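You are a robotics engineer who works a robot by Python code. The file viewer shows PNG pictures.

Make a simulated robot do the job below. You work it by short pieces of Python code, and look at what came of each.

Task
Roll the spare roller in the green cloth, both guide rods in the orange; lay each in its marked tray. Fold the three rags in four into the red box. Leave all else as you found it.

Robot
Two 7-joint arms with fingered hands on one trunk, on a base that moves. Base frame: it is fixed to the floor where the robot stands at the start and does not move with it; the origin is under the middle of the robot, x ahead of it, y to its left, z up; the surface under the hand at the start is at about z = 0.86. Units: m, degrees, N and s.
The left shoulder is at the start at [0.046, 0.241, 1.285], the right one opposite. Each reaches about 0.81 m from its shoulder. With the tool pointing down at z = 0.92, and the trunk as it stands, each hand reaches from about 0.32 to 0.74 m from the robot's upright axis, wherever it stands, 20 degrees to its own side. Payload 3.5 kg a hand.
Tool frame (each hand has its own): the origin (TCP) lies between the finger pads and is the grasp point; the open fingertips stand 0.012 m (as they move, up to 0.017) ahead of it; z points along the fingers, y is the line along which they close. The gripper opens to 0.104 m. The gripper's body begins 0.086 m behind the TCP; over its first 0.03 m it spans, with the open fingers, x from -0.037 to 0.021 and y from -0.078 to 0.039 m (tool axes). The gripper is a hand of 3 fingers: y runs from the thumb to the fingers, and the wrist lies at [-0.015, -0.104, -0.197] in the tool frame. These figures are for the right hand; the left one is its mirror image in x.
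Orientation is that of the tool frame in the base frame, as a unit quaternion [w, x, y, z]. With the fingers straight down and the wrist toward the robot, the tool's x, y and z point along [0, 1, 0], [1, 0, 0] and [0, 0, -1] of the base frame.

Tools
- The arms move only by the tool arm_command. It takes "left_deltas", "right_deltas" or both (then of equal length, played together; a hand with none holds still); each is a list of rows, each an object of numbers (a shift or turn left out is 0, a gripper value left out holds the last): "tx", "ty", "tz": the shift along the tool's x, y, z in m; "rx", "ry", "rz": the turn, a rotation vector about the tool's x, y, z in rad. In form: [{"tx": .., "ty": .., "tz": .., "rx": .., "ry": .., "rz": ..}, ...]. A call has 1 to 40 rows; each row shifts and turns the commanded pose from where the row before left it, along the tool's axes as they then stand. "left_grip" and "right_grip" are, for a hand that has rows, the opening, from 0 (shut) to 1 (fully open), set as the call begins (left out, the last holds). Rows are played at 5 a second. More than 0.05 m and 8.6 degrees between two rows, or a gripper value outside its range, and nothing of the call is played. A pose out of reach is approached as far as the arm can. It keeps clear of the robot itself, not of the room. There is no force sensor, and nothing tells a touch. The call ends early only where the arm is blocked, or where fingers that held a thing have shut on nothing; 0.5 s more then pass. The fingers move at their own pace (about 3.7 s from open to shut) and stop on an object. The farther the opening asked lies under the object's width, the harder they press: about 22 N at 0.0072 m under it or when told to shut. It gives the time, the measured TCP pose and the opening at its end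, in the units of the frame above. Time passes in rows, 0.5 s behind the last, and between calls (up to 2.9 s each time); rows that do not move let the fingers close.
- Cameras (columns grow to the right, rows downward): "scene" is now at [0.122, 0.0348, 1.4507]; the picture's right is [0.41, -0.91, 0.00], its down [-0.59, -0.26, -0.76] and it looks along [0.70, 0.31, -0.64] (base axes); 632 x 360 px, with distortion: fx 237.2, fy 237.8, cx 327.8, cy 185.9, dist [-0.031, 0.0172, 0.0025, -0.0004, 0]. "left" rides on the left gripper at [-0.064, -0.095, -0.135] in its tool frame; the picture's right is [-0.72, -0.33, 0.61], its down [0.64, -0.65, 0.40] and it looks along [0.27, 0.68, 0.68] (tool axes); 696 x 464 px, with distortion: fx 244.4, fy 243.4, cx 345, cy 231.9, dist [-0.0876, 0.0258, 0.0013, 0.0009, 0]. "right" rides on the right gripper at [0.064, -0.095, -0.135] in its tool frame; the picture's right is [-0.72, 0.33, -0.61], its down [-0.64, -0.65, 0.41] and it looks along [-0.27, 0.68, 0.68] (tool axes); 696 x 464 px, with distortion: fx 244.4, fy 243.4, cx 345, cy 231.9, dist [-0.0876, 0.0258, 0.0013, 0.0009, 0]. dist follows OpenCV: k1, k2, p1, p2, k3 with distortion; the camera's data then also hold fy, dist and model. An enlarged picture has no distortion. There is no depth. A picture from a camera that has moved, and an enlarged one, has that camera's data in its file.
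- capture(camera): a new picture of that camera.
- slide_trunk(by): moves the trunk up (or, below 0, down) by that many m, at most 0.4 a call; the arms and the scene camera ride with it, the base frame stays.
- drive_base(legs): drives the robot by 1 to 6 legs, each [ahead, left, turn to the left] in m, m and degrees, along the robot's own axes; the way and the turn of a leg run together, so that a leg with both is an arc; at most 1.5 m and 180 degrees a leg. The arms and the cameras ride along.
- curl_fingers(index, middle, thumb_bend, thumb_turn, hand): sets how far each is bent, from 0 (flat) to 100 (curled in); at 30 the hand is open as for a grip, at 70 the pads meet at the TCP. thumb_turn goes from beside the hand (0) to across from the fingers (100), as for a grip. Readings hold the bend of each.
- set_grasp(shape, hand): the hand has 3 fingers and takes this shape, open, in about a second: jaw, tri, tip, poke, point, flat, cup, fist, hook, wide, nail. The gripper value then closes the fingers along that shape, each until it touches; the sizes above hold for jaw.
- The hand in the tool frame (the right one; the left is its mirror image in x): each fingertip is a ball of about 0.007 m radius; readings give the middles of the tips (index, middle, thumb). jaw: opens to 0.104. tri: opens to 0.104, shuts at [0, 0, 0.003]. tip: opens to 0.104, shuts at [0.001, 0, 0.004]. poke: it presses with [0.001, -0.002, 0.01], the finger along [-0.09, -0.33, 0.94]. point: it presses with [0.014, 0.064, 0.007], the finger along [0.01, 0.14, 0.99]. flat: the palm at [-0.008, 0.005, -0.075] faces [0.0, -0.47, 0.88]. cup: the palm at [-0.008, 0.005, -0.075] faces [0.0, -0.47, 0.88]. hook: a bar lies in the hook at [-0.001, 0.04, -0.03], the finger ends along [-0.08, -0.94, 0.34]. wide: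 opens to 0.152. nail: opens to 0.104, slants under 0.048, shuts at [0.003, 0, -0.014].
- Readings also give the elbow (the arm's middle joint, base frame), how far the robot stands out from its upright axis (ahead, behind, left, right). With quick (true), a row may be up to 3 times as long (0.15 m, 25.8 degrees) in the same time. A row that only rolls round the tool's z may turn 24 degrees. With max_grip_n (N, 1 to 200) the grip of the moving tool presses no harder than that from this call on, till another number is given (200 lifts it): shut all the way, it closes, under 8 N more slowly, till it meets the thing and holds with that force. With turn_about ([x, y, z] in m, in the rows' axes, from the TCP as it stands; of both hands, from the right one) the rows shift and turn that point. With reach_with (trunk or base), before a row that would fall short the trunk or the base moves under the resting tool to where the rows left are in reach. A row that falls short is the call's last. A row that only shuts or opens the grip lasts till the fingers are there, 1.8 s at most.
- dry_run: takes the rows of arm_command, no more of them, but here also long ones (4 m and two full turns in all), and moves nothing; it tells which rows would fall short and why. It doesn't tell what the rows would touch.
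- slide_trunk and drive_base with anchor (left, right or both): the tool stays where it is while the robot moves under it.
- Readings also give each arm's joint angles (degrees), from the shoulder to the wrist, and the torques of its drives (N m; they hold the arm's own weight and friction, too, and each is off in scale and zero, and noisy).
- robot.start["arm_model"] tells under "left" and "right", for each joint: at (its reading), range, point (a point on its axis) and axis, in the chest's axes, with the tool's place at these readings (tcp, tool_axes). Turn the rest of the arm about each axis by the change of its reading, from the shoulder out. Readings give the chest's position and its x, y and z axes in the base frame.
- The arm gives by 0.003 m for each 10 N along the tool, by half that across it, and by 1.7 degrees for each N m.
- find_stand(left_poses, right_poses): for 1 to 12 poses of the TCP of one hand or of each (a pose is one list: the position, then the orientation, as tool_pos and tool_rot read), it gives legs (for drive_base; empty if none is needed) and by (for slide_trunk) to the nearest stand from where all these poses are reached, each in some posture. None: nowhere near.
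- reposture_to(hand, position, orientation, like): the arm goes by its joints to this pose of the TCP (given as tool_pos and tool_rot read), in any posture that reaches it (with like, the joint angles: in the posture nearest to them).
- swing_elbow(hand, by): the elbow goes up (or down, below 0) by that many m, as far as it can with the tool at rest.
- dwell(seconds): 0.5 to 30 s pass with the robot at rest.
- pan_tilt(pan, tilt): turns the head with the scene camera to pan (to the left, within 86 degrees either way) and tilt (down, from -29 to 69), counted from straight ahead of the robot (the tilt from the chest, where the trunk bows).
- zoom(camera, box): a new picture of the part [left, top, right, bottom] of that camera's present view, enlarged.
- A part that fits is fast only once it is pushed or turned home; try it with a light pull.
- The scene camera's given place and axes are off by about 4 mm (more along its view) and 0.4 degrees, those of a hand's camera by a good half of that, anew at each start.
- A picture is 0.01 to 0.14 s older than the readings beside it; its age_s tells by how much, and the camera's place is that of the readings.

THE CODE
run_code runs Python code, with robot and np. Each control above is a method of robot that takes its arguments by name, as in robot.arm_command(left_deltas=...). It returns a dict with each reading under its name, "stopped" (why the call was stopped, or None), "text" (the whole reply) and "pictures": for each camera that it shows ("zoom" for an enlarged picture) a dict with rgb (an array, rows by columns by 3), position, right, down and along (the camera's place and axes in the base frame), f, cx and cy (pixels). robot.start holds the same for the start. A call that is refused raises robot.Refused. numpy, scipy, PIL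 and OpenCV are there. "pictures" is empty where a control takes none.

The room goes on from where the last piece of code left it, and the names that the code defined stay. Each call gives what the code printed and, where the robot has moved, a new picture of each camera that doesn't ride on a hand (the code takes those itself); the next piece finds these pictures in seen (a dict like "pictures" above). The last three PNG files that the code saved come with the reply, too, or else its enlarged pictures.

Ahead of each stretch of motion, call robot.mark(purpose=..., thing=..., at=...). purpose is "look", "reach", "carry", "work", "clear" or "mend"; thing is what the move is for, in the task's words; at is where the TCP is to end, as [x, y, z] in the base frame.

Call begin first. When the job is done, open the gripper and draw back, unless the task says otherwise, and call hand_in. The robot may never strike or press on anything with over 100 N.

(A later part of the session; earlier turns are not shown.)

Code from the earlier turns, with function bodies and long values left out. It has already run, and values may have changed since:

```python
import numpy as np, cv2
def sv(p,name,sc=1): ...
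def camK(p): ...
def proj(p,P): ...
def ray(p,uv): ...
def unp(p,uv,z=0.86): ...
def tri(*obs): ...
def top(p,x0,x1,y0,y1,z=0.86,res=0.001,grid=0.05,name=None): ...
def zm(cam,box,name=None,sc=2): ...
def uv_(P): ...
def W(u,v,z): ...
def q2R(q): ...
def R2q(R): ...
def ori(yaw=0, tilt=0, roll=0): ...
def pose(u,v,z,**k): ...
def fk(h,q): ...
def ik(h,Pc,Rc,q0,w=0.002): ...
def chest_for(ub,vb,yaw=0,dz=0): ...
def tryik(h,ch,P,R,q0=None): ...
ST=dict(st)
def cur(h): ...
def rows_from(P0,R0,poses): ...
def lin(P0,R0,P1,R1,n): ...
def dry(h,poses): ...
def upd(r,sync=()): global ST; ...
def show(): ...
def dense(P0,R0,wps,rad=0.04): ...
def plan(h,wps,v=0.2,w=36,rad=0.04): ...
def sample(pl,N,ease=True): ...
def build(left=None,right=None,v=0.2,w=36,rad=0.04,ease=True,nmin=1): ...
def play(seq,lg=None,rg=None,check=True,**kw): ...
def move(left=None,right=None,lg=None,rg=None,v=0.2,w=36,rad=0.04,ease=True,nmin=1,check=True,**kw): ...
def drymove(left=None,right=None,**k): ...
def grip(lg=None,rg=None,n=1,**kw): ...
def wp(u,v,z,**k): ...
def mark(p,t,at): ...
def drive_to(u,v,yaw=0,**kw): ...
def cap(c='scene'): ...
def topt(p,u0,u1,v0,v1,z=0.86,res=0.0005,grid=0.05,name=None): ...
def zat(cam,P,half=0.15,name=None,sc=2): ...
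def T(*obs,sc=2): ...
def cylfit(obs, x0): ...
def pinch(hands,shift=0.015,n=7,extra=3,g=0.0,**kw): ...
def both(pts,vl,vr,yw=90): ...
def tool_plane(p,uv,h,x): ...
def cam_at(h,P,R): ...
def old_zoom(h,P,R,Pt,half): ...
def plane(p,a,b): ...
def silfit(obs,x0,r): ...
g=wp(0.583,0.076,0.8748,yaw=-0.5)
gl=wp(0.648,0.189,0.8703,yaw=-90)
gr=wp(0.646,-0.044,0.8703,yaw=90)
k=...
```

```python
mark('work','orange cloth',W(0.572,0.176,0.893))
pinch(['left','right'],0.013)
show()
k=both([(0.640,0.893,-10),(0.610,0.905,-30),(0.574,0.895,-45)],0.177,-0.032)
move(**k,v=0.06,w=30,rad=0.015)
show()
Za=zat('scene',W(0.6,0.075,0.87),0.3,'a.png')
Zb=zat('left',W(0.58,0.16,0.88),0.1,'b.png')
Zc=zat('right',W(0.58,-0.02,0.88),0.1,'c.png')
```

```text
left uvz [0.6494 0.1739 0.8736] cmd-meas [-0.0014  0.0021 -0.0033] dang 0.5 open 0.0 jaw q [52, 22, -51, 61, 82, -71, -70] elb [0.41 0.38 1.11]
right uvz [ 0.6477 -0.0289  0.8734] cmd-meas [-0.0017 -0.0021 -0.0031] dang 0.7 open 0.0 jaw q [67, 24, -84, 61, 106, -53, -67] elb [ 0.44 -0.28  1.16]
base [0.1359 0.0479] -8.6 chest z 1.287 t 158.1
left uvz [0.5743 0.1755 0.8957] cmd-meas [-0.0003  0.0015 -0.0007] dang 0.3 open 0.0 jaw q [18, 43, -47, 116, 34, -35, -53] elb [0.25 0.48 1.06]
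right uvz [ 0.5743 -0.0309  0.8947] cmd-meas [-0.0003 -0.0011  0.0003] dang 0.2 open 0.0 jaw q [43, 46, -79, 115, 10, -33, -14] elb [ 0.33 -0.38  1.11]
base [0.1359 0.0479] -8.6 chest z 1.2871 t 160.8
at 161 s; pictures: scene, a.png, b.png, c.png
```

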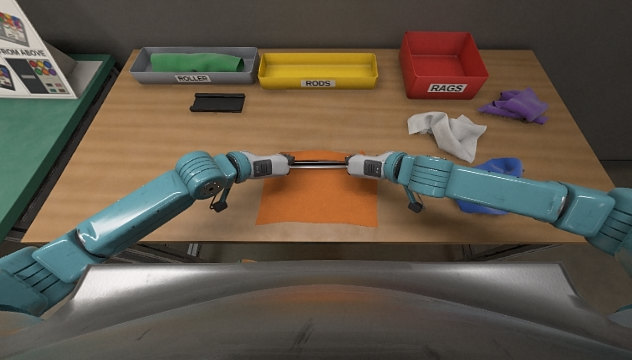

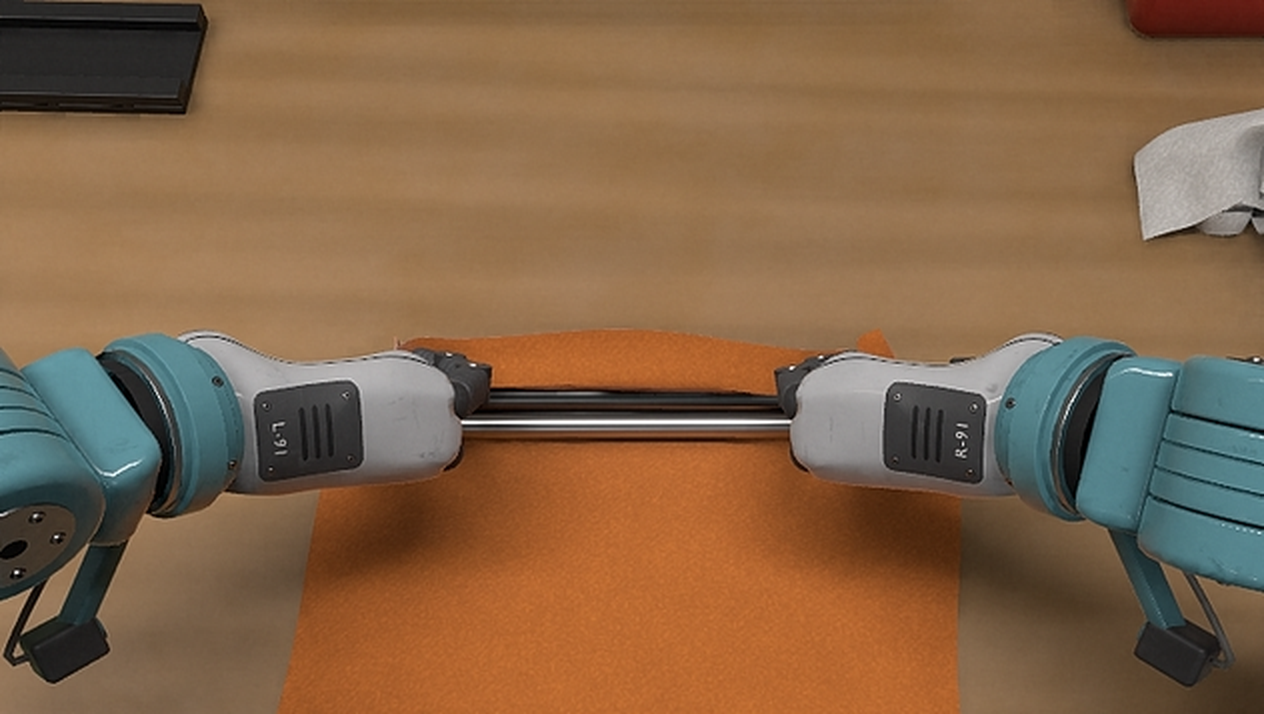

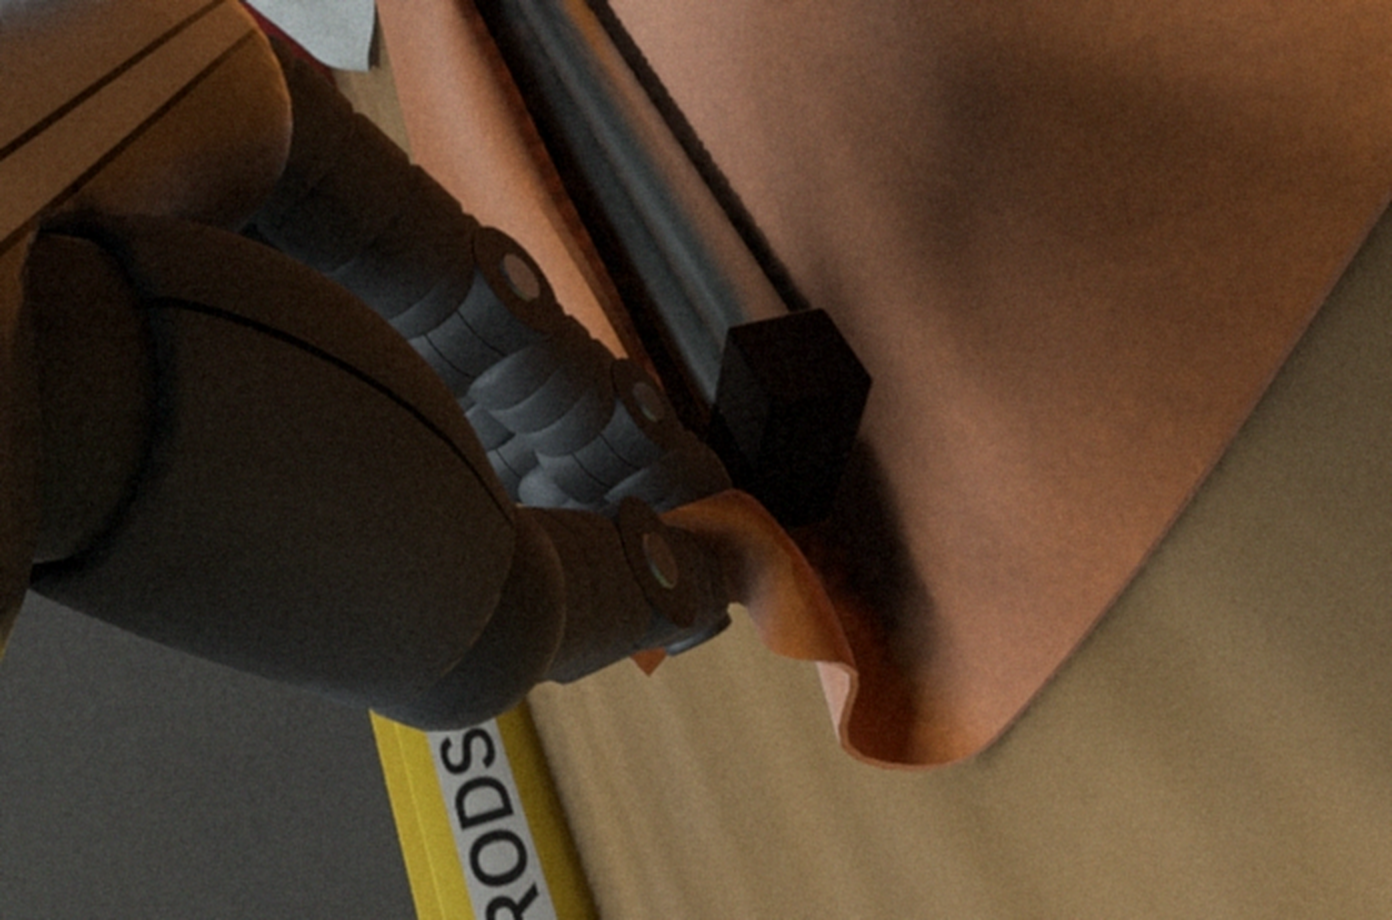

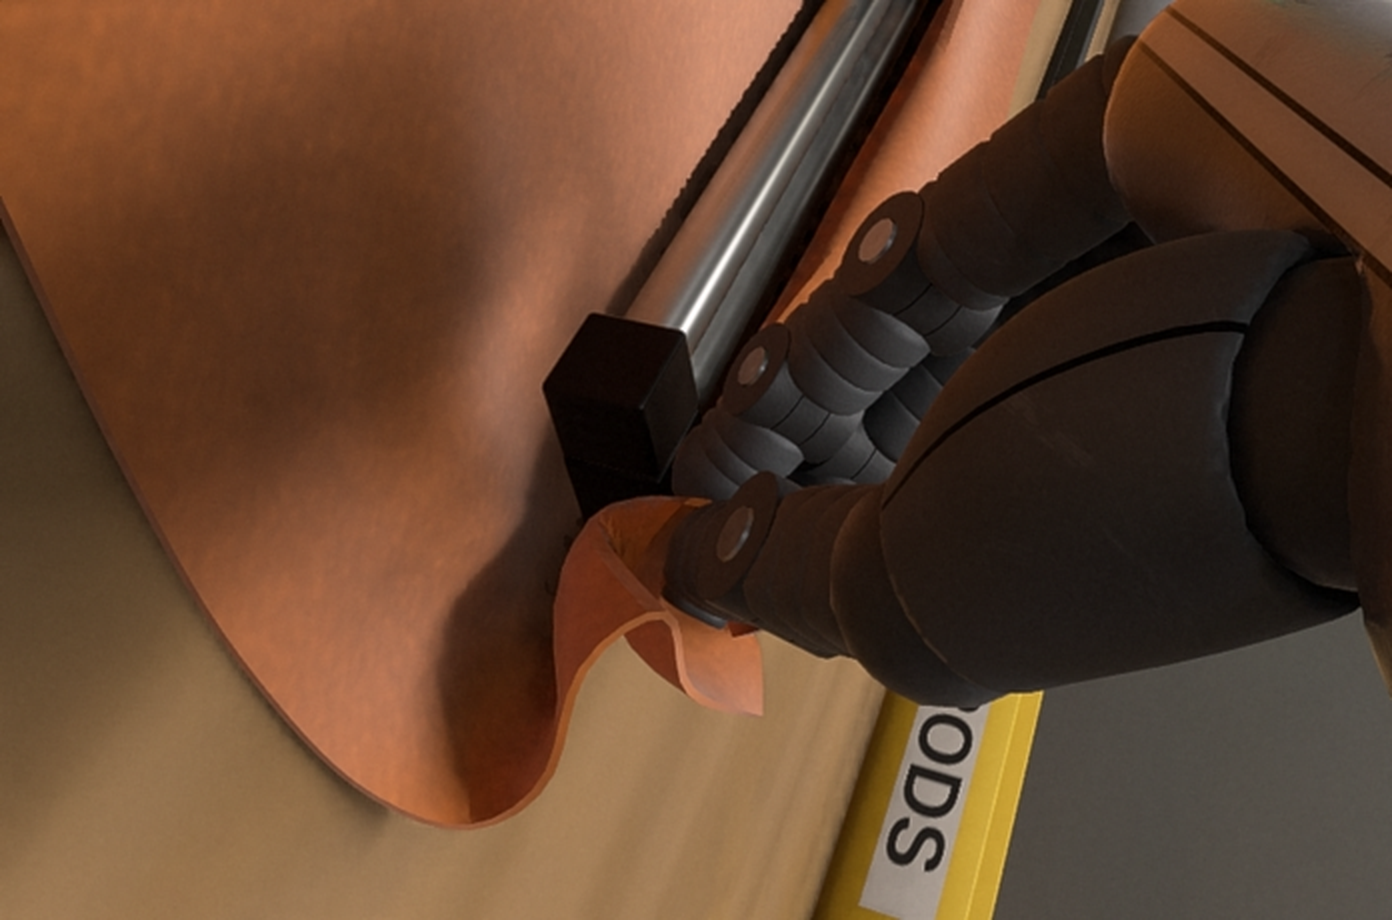

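```python
mark('work','orange cloth',W(0.545,0.176,0.889))
k=both([(0.556,0.895,-50),(0.545,0.889,-53)],0.177,-0.032)
move(**k,v=0.04,w=20,rad=0.01)
show()
Za=zat('scene',W(0.58,0.075,0.87),0.2,'a.png')
Zb=zat('left',W(0.56,0.16,0.88),0.1,'b.png')
Zc=zat('right',W(0.56,-0.02,0.88),0.1,'c.png')
```

```text
left uvz [0.5456 0.1758 0.8917] cmd-meas [-0.0006  0.0012 -0.0027] dang 0.6 open 0.0 jaw q [6, 43, -43, 119, 20, -27, -52] elb [0.2  0.48 1.05]
right uvz [ 0.5462 -0.0305  0.8926] cmd-meas [-0.0012 -0.0015 -0.0036] dang 0.7 open 0.0 jaw q [29, 46, -73, 119, -10, -32, -10] elb [ 0.29 -0.39  1.08]
base [0.1359 0.048 ] -8.6 chest z 1.2872 t 162.3
at 162 s; pictures: scene, a.png, b.png, c.png
```

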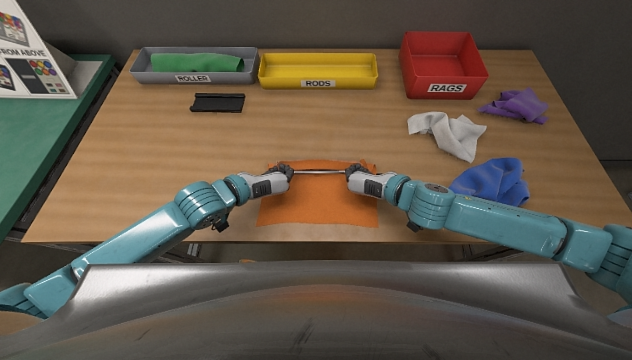

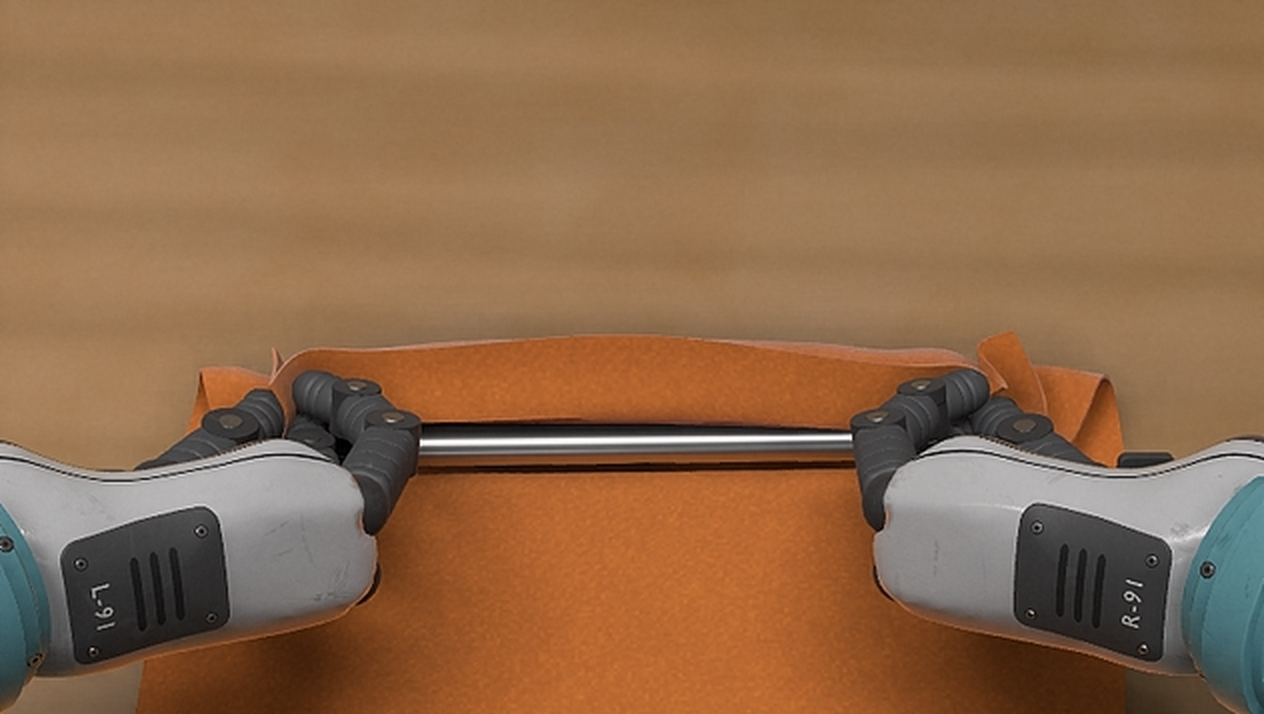

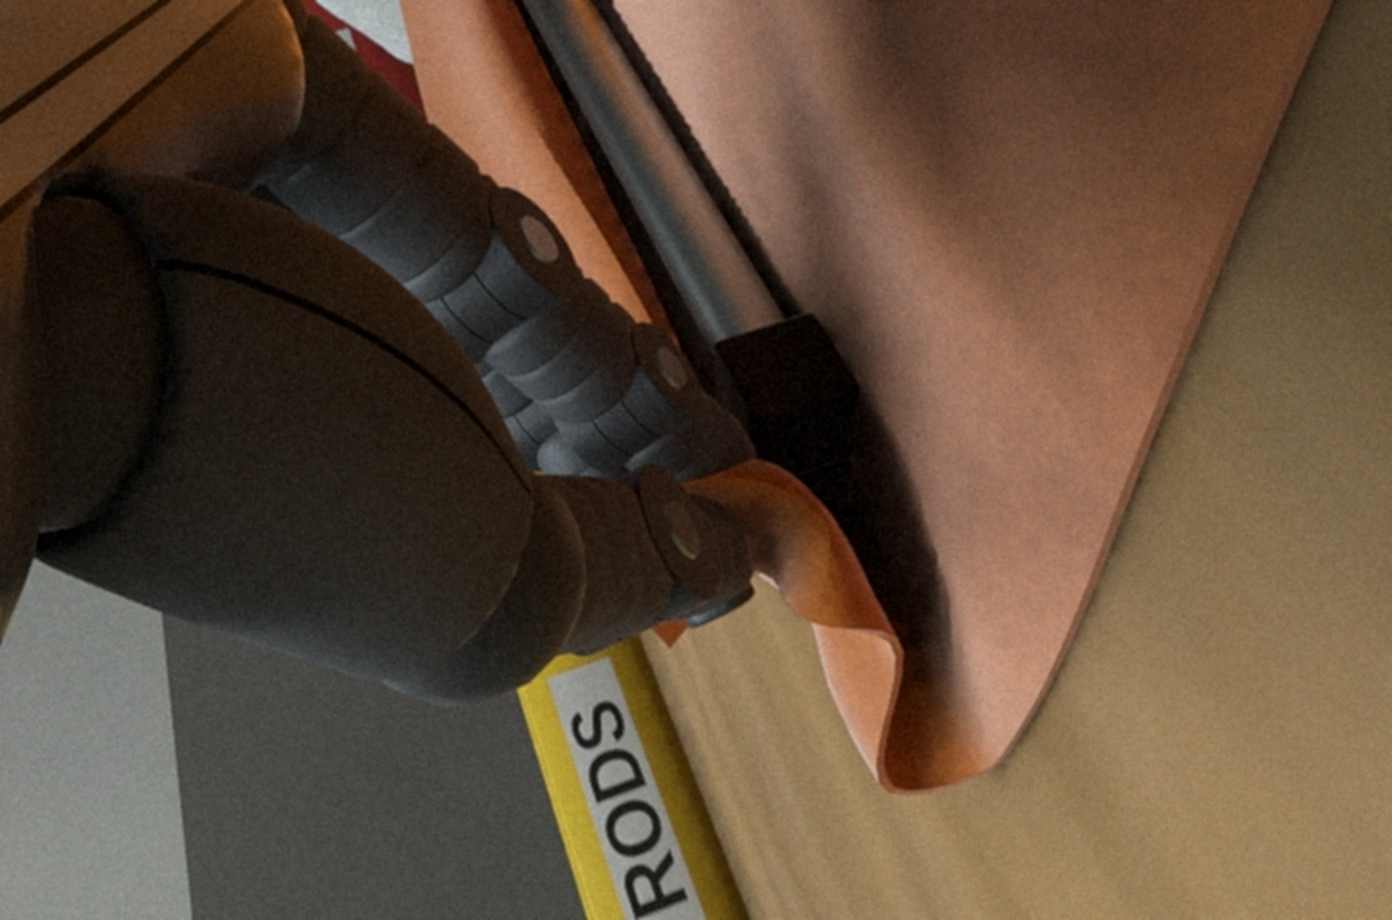

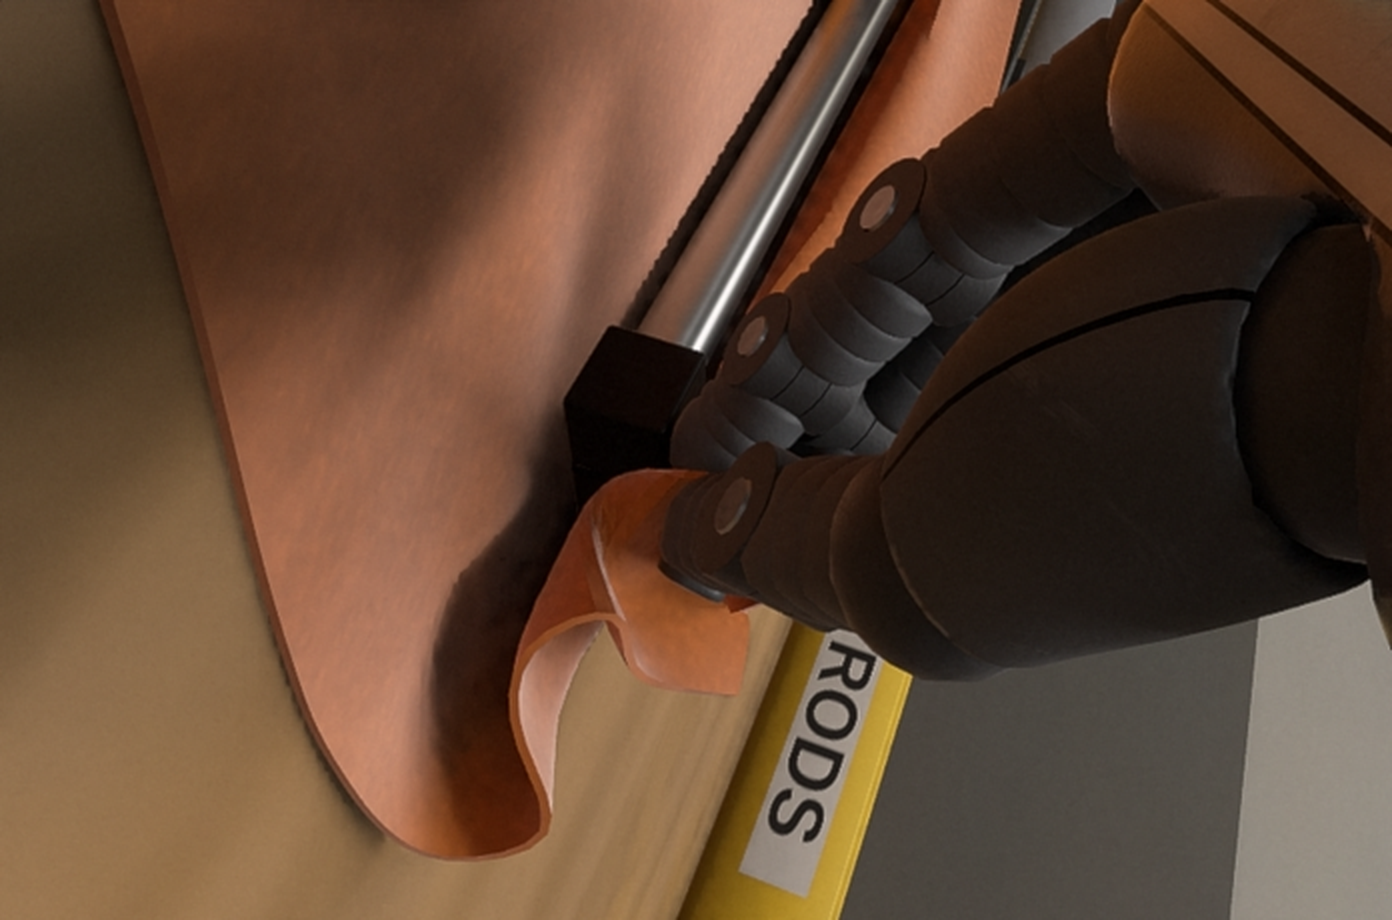

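```python
mark('clear','orange cloth',W(0.53,0.20,0.93))
k=both([(0.542,0.899,-53)],0.177,-0.032); move(**k,v=0.04,ease=False)
k=both([(0.534,0.899,-53)],0.186,-0.041); move(**k,lg=0.3,rg=0.3,nmin=5,ease=False)
k=both([(0.525,0.925,-30)],0.21,-0.065); move(**k,v=0.1)
show()
Za=zat('scene',W(0.56,0.075,0.87),0.2,'a.png')
Zb=zat('left',W(0.56,0.16,0.88),0.1,'b.png')
Zc=zat('right',W(0.56,-0.02,0.88),0.1,'c.png')
```

```text
left uvz [0.5249 0.2099 0.9246] cmd-meas [0.0001 0.0001 0.0004] dang 0.3 open 0.0325 jaw q [21, 54, -45, 125, 52, -46, -48] elb [0.25 0.53 1.11]
right uvz [ 0.525  -0.0648  0.9248] cmd-meas [ 0.     -0.0002  0.0002] dang 0.3 open 0.0328 jaw q [52, 56, -82, 126, 37, -38, -19] elb [ 0.33 -0.42  1.16]
base [0.1359 0.0479] -8.6 chest z 1.287 t 166.3
at 166 s; pictures: scene, a.png, b.png, c.png
```

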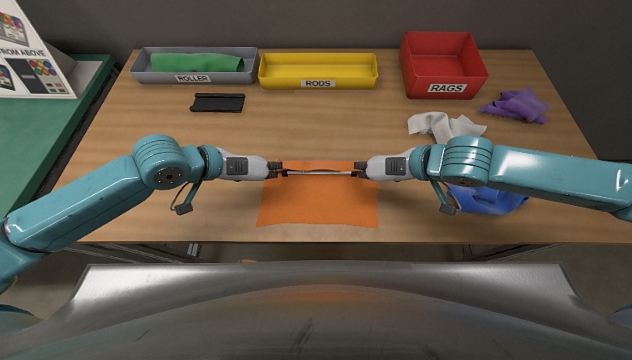

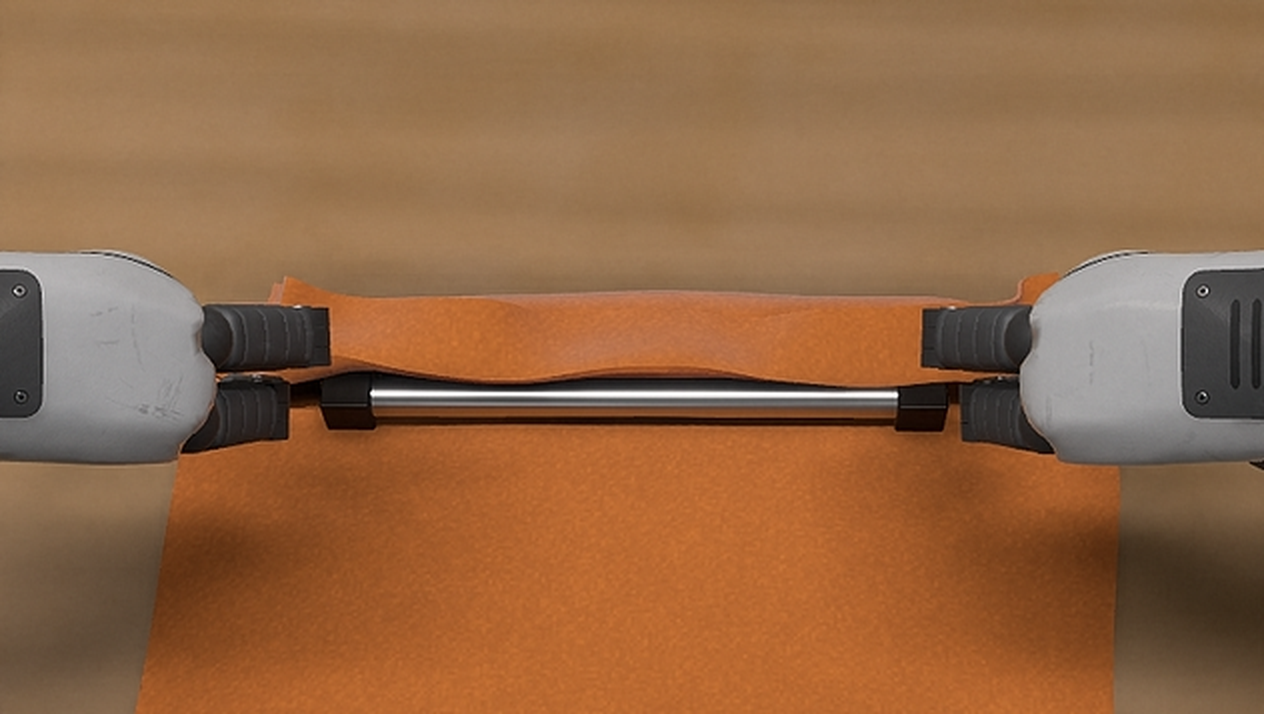

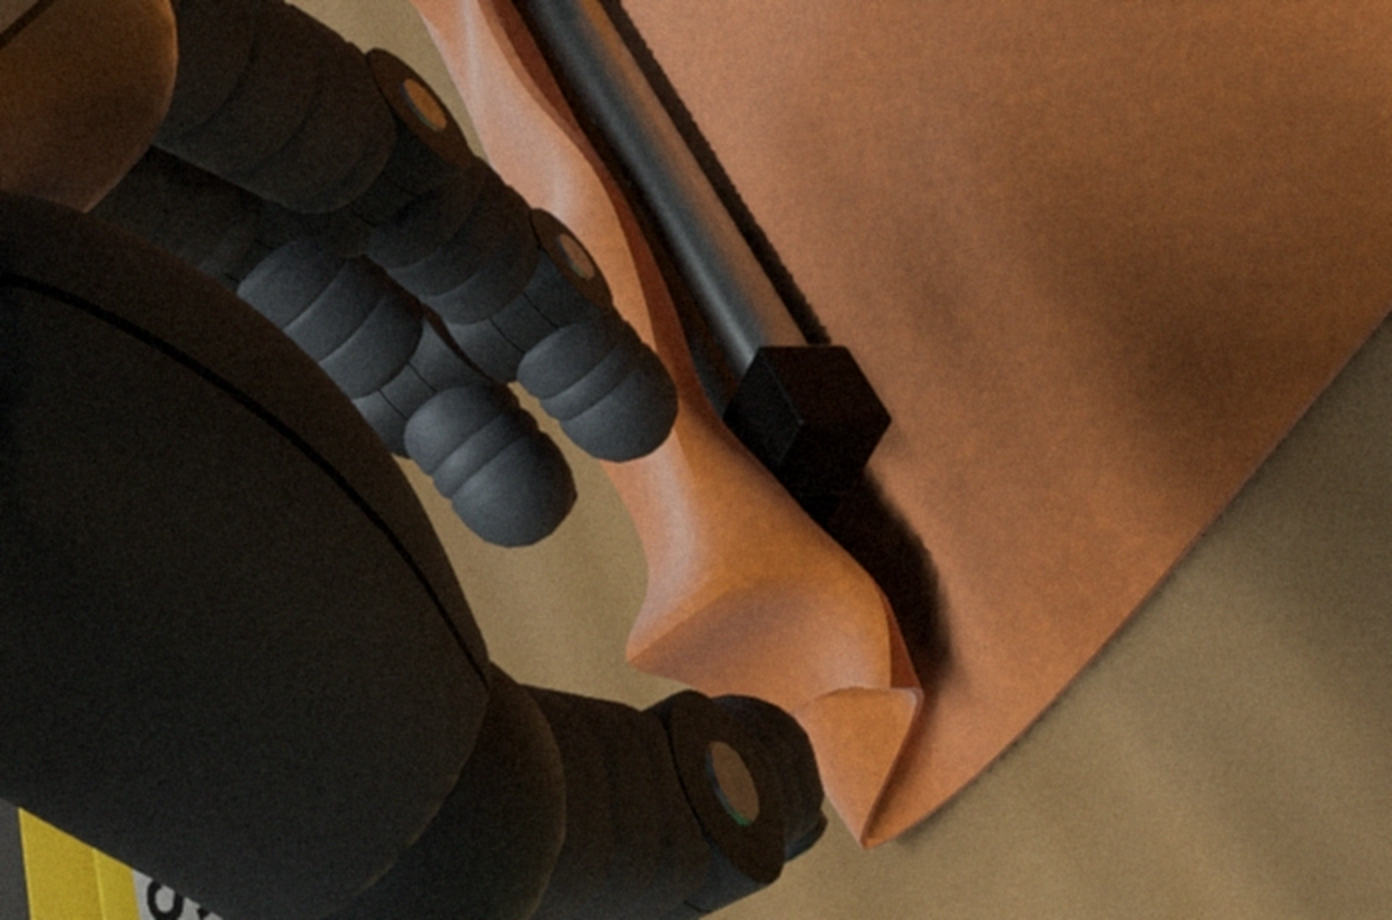

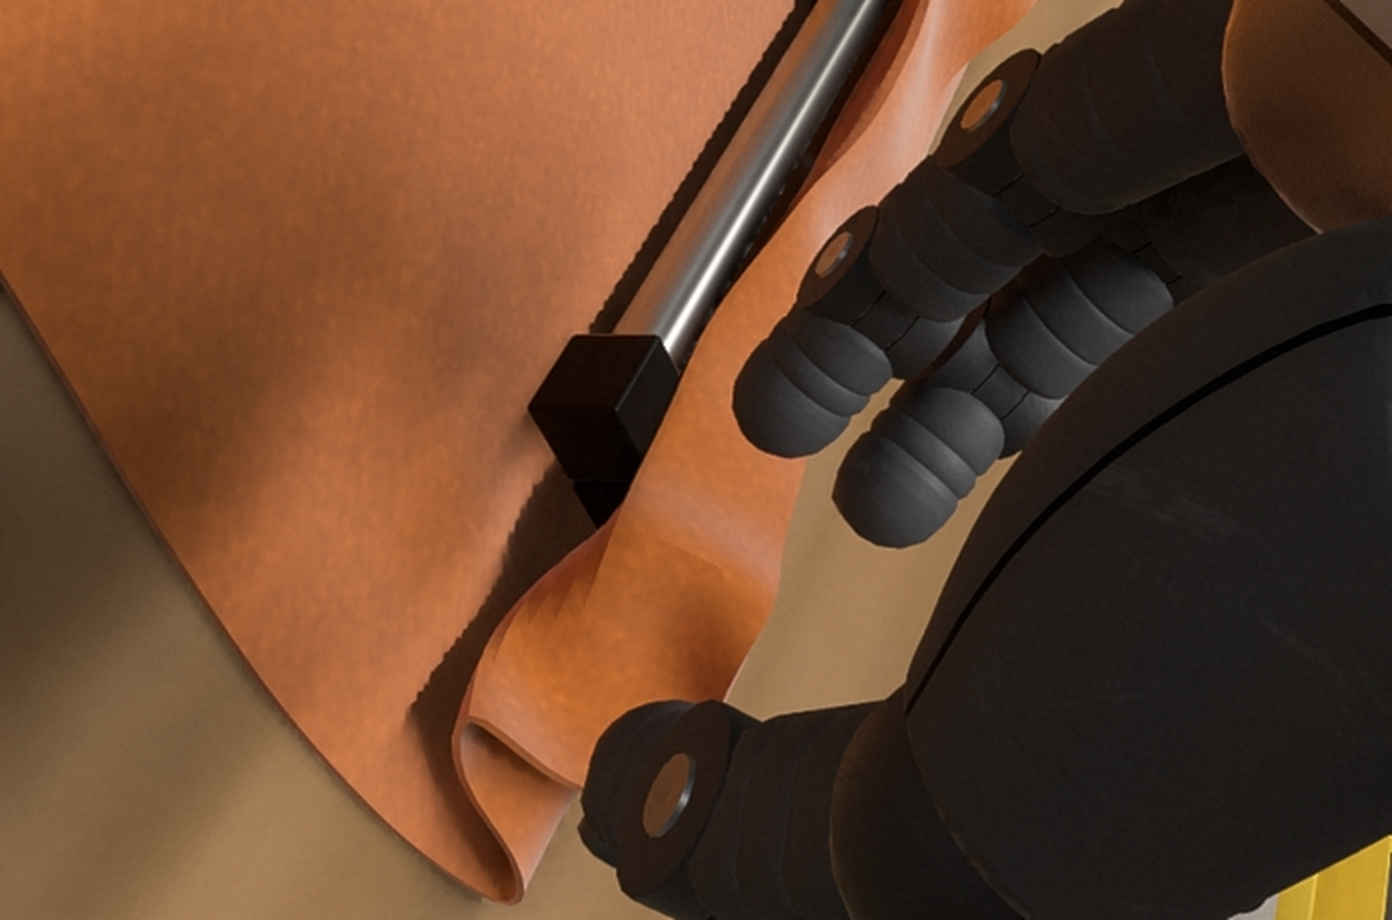

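```python
print('near bottom',uv_(unp(Za,np.array([(326,429),(945,431)])/2,0.8615)))
print('crease',uv_(unp(Za,np.array([(450,381),(640,368),(850,385)])/2,0.881)))
print('far edge',uv_(unp(Za,np.array([(400,297),(640,291),(850,297),(288,277),(1055,273)])/2,0.881)))
print('far edge low',uv_(unp(Za,np.array([(400,297),(640,291),(850,297)])/2,0.875)))
print('R bight',uv_(unp(Zc,np.array([(510,903),(522,885)])/2,0.864)),'L bight',uv_(unp(Zb,np.array([(868,848)])/2,0.864)))
print('R crease',uv_(unp(Zc,np.array([(456,745),(472,718)])/2,0.875)))
Zb=cap('left'); sv(Zb,'b.png',2); Zc=cap('right'); sv(Zc,'c.png',2)
```

```text
near bottom [[ 0.5402  0.175   0.8615]
 [ 0.5406 -0.0243  0.8615]]
crease [[0.5471 0.1332 0.881 ]
 [0.5521 0.0735 0.881 ]
 [0.5463 0.0074 0.881 ]]
far edge [[ 0.578   0.1512  0.881 ]
 [ 0.5807  0.0741  0.881 ]
 [ 0.5788  0.0065  0.881 ]
 [ 0.5854  0.188   0.881 ]
 [ 0.5883 -0.0601  0.881 ]]
far edge low [[0.5817 0.1523 0.875 ]
 [0.5845 0.0743 0.875 ]
 [0.5826 0.006  0.875 ]]
R bight [[ 0.5861 -0.0805  0.864 ]
 [ 0.5868 -0.0775  0.864 ]] L bight [[0.5849 0.2118 0.864 ]]
R crease [[ 0.5486 -0.0789  0.875 ]
 [ 0.5487 -0.0749  0.875 ]]
at 166 s; pictures: b.png, c.png
```

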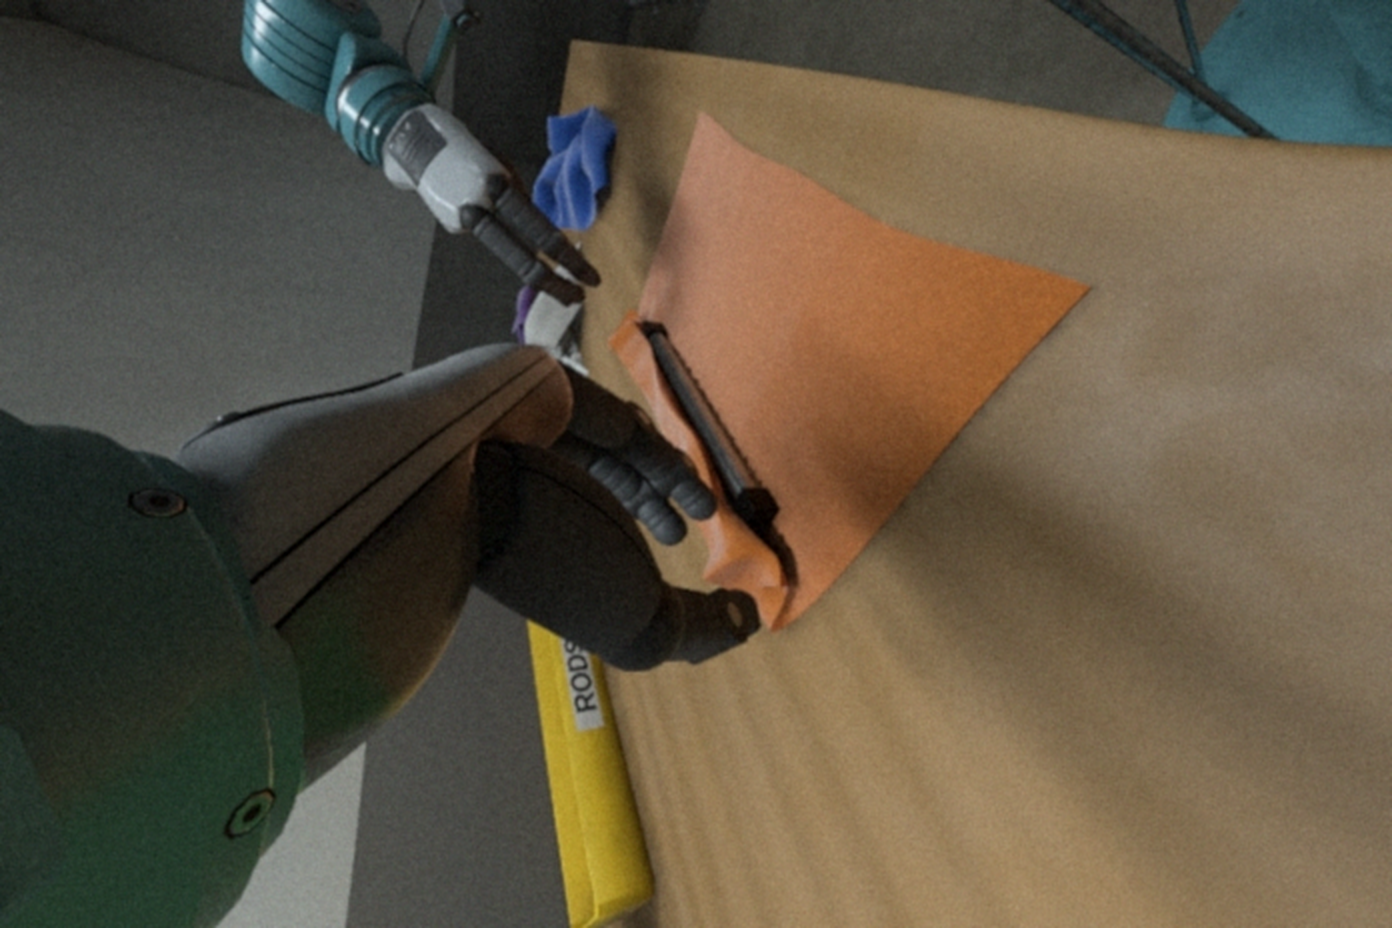

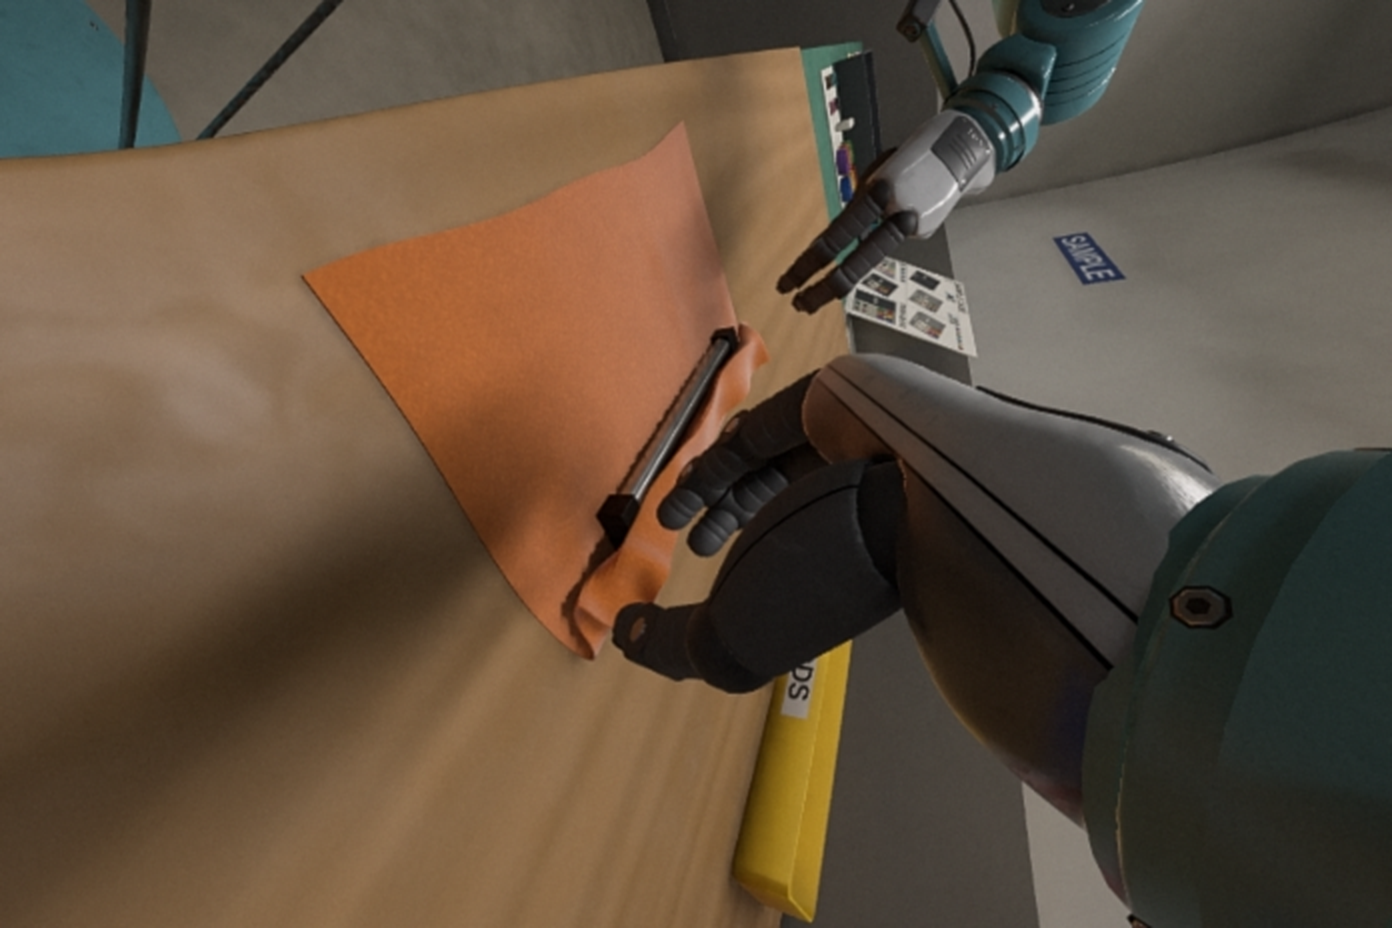

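```python
def tippose(h,P,R,k=0,tip=None):
    t=np.array(ST[h+'_fingertips'][k] if tip is None else tip); return (P-R.apply(t),R)
Rl=ori(yaw=-90,roll=30,tilt=3); Rr=ori(yaw=90,roll=-30,tilt=3)
tl=[-0.006,0.037,0.004]; tr=[0.006,0.037,0.004]
def sw(pts): return dict(left=[tippose('left',W(u,0.075+0.052,z),Rl,tip=tl) for u,z in pts],right=[tippose('right',W(u,0.075-0.052,z),Rr,tip=tr) for u,z in pts])
mark('mend','orange cloth',W(0.51,0.165,0.885))
move(**sw([(0.57,0.91),(0.574,0.895),(0.574,0.8838)]),lg=0.58,rg=0.58,v=0.07,rad=0.008)
show(); print(ST['left_fingertips'],ST['right_fingertips'])
for h in('left','right'):
    P,R=cur(h); print([uv_(P+R.apply(t)).tolist() for t in ST[h+'_fingertips']])
move(**sw([(0.545,0.8838)]),v=0.03)
show()
Za=zat('scene',W(0.56,0.075,0.87),0.2,'a.png')
Zb=zat('left',W(0.55,0.14,0.88),0.1,'b.png')
Zc=zat('right',W(0.55,0.0,0.88),0.1,'c.png')
```

```text
left uvz [0.577  0.1643 0.8885] cmd-meas [ 0.0002  0.     -0.0002] dang 0.4 open 0.0582 jaw q [28, 41, -49, 109, 54, -44, -55] elb [0.29 0.47 1.07]
right uvz [ 0.577  -0.0139  0.8879] cmd-meas [ 0.0002 -0.0004  0.0004] dang 0.3 open 0.0581 jaw q [54, 42, -85, 108, 39, -32, -21] elb [ 0.37 -0.37  1.13]
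base [0.1359 0.0479] -8.6 chest z 1.2864 t 168.6
[[-0.0063, 0.0367, 0.0041], [0.0111, 0.0371, 0.0036], [0.0, -0.0384, 0.0025]] [[0.0061, 0.0371, 0.0046], [-0.0106, 0.0374, 0.0033], [0.0004, -0.0382, 0.0025]]
[[0.5736, 0.1273, 0.8835], [0.5884, 0.1273, 0.8927], [0.5783, 0.2025, 0.8845]]
[[0.5739, 0.0235, 0.8827], [0.5877, 0.0233, 0.8921], [0.578, -0.052, 0.8837]]
left uvz [0.5485 0.1642 0.8889] cmd-meas [-0.0003  0.0001 -0.0006] dang 0.4 open 0.0582 jaw q [23, 43, -49, 115, 49, -44, -51] elb [0.27 0.48 1.07]
right uvz [ 0.5484 -0.0139  0.8881] cmd-meas [-0.0002 -0.0004  0.0002] dang 0.3 open 0.0581 jaw q [50, 44, -83, 114, 33, -34, -17] elb [ 0.36 -0.38  1.12]
base [0.1359 0.0479] -8.6 chest z 1.2864 t 170.4
at 170 s; pictures: scene, a.png, b.png, c.png
```

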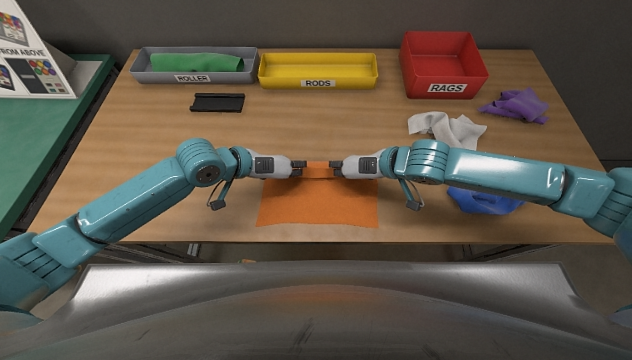

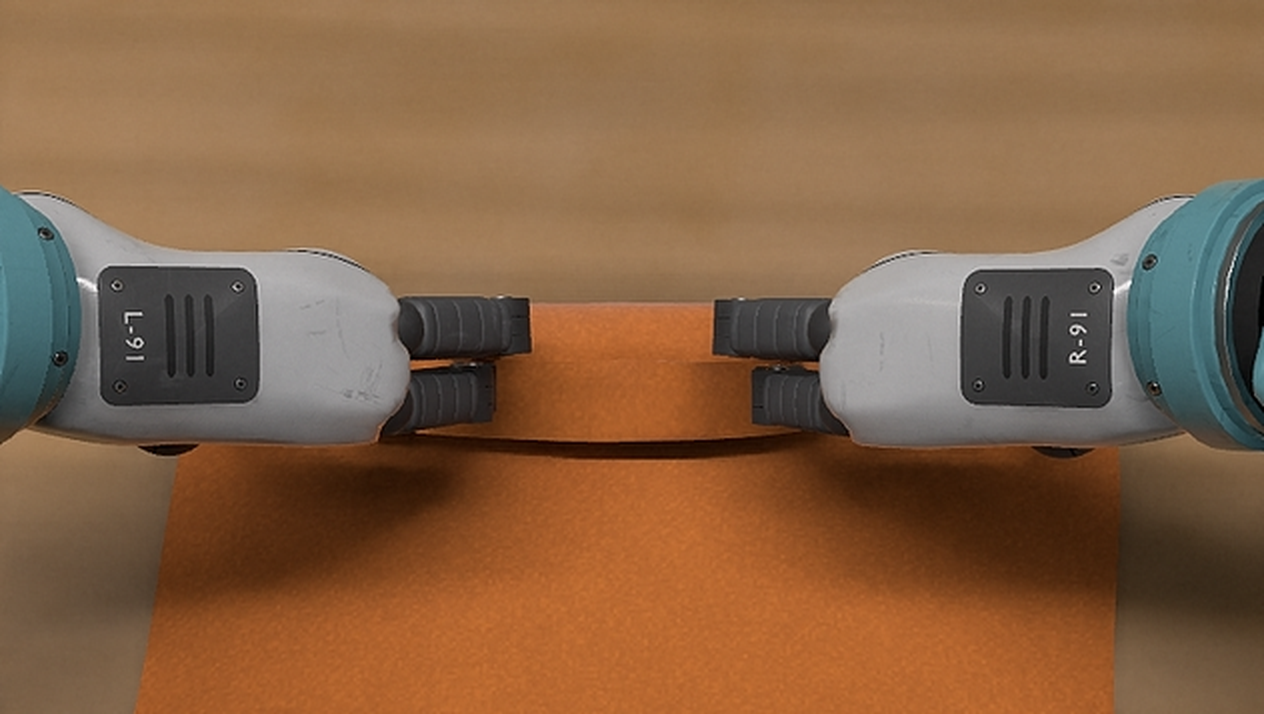

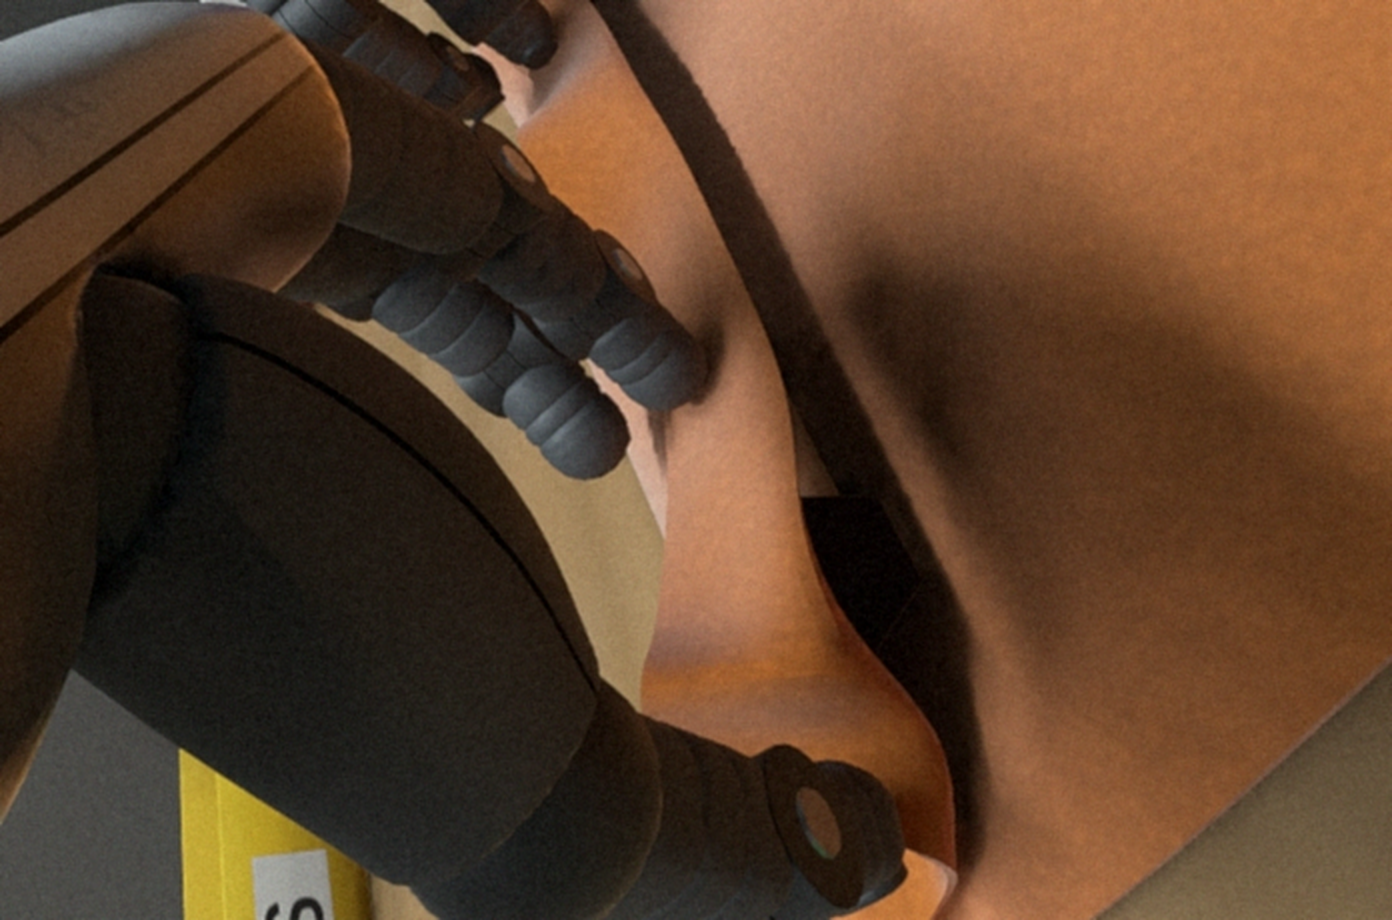

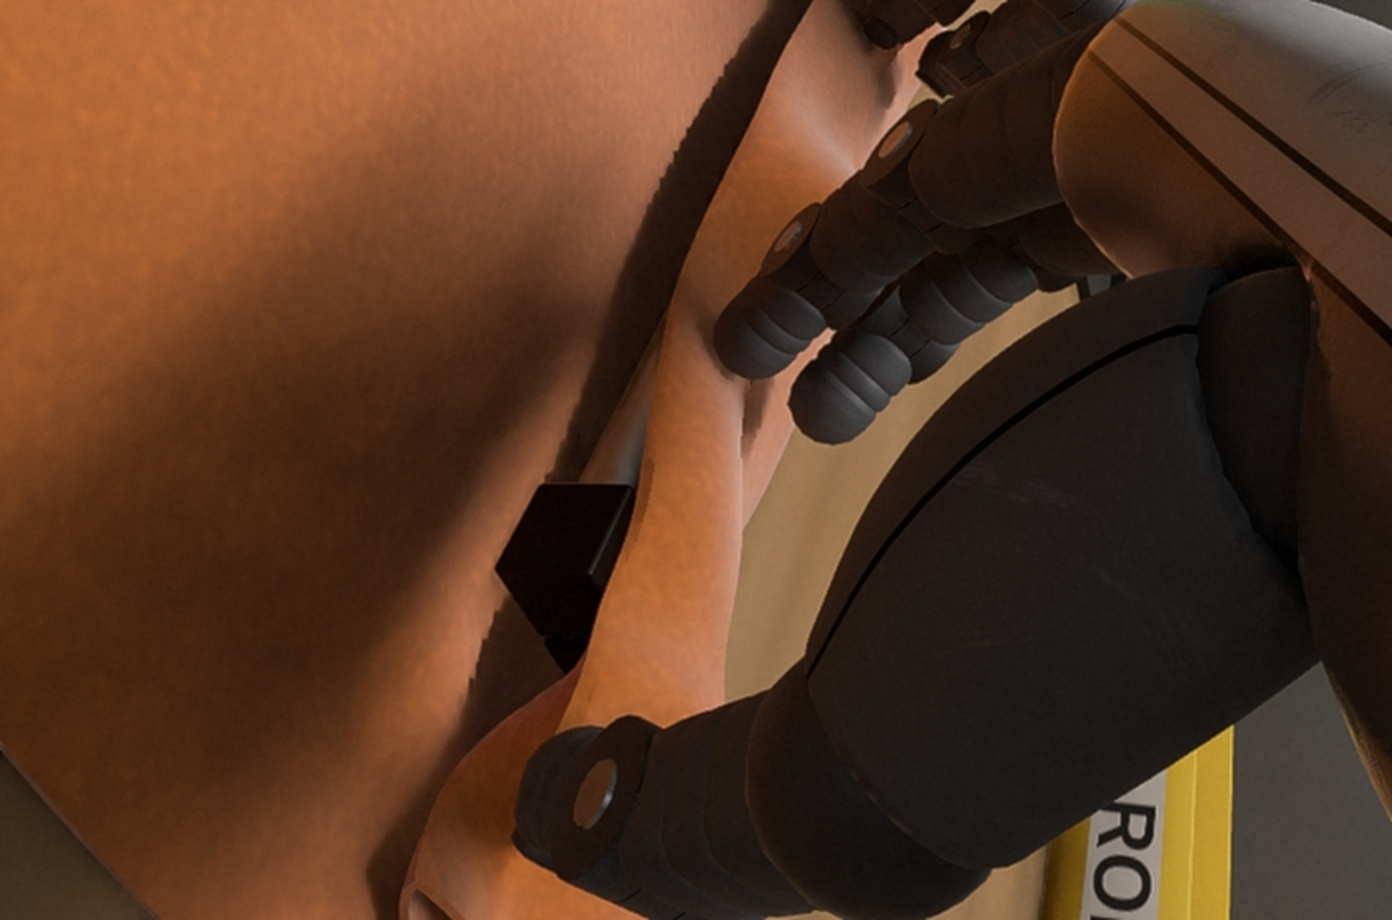

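```python
mark('mend','orange cloth',W(0.50,0.165,0.877))
move(**sw([(0.535,0.880),(0.525,0.8725),(0.498,0.8712)]),v=0.03,rad=0.006)
show()
Za=zat('scene',W(0.54,0.075,0.87),0.2,'a.png')
Zb=zat('left',W(0.53,0.16,0.87),0.11,'b.png')
Zc=zat('right',W(0.53,-0.01,0.87),0.11,'c.png')
```

```text
left uvz [0.5014 0.1636 0.876 ] cmd-meas [-0.0002  0.0007 -0.0003] dang 0.4 open 0.0584 jaw q [15, 46, -48, 122, 41, -42, -46] elb [0.24 0.49 1.07]
right uvz [ 0.5017 -0.0141  0.8759] cmd-meas [-0.0005 -0.0002 -0.0002] dang 0.2 open 0.0581 jaw q [42, 46, -81, 121, 22, -37, -13] elb [ 0.33 -0.39  1.1 ]
base [0.1359 0.0479] -8.6 chest z 1.2864 t 173.0
at 173 s; pictures: scene, a.png, b.png, c.png
```

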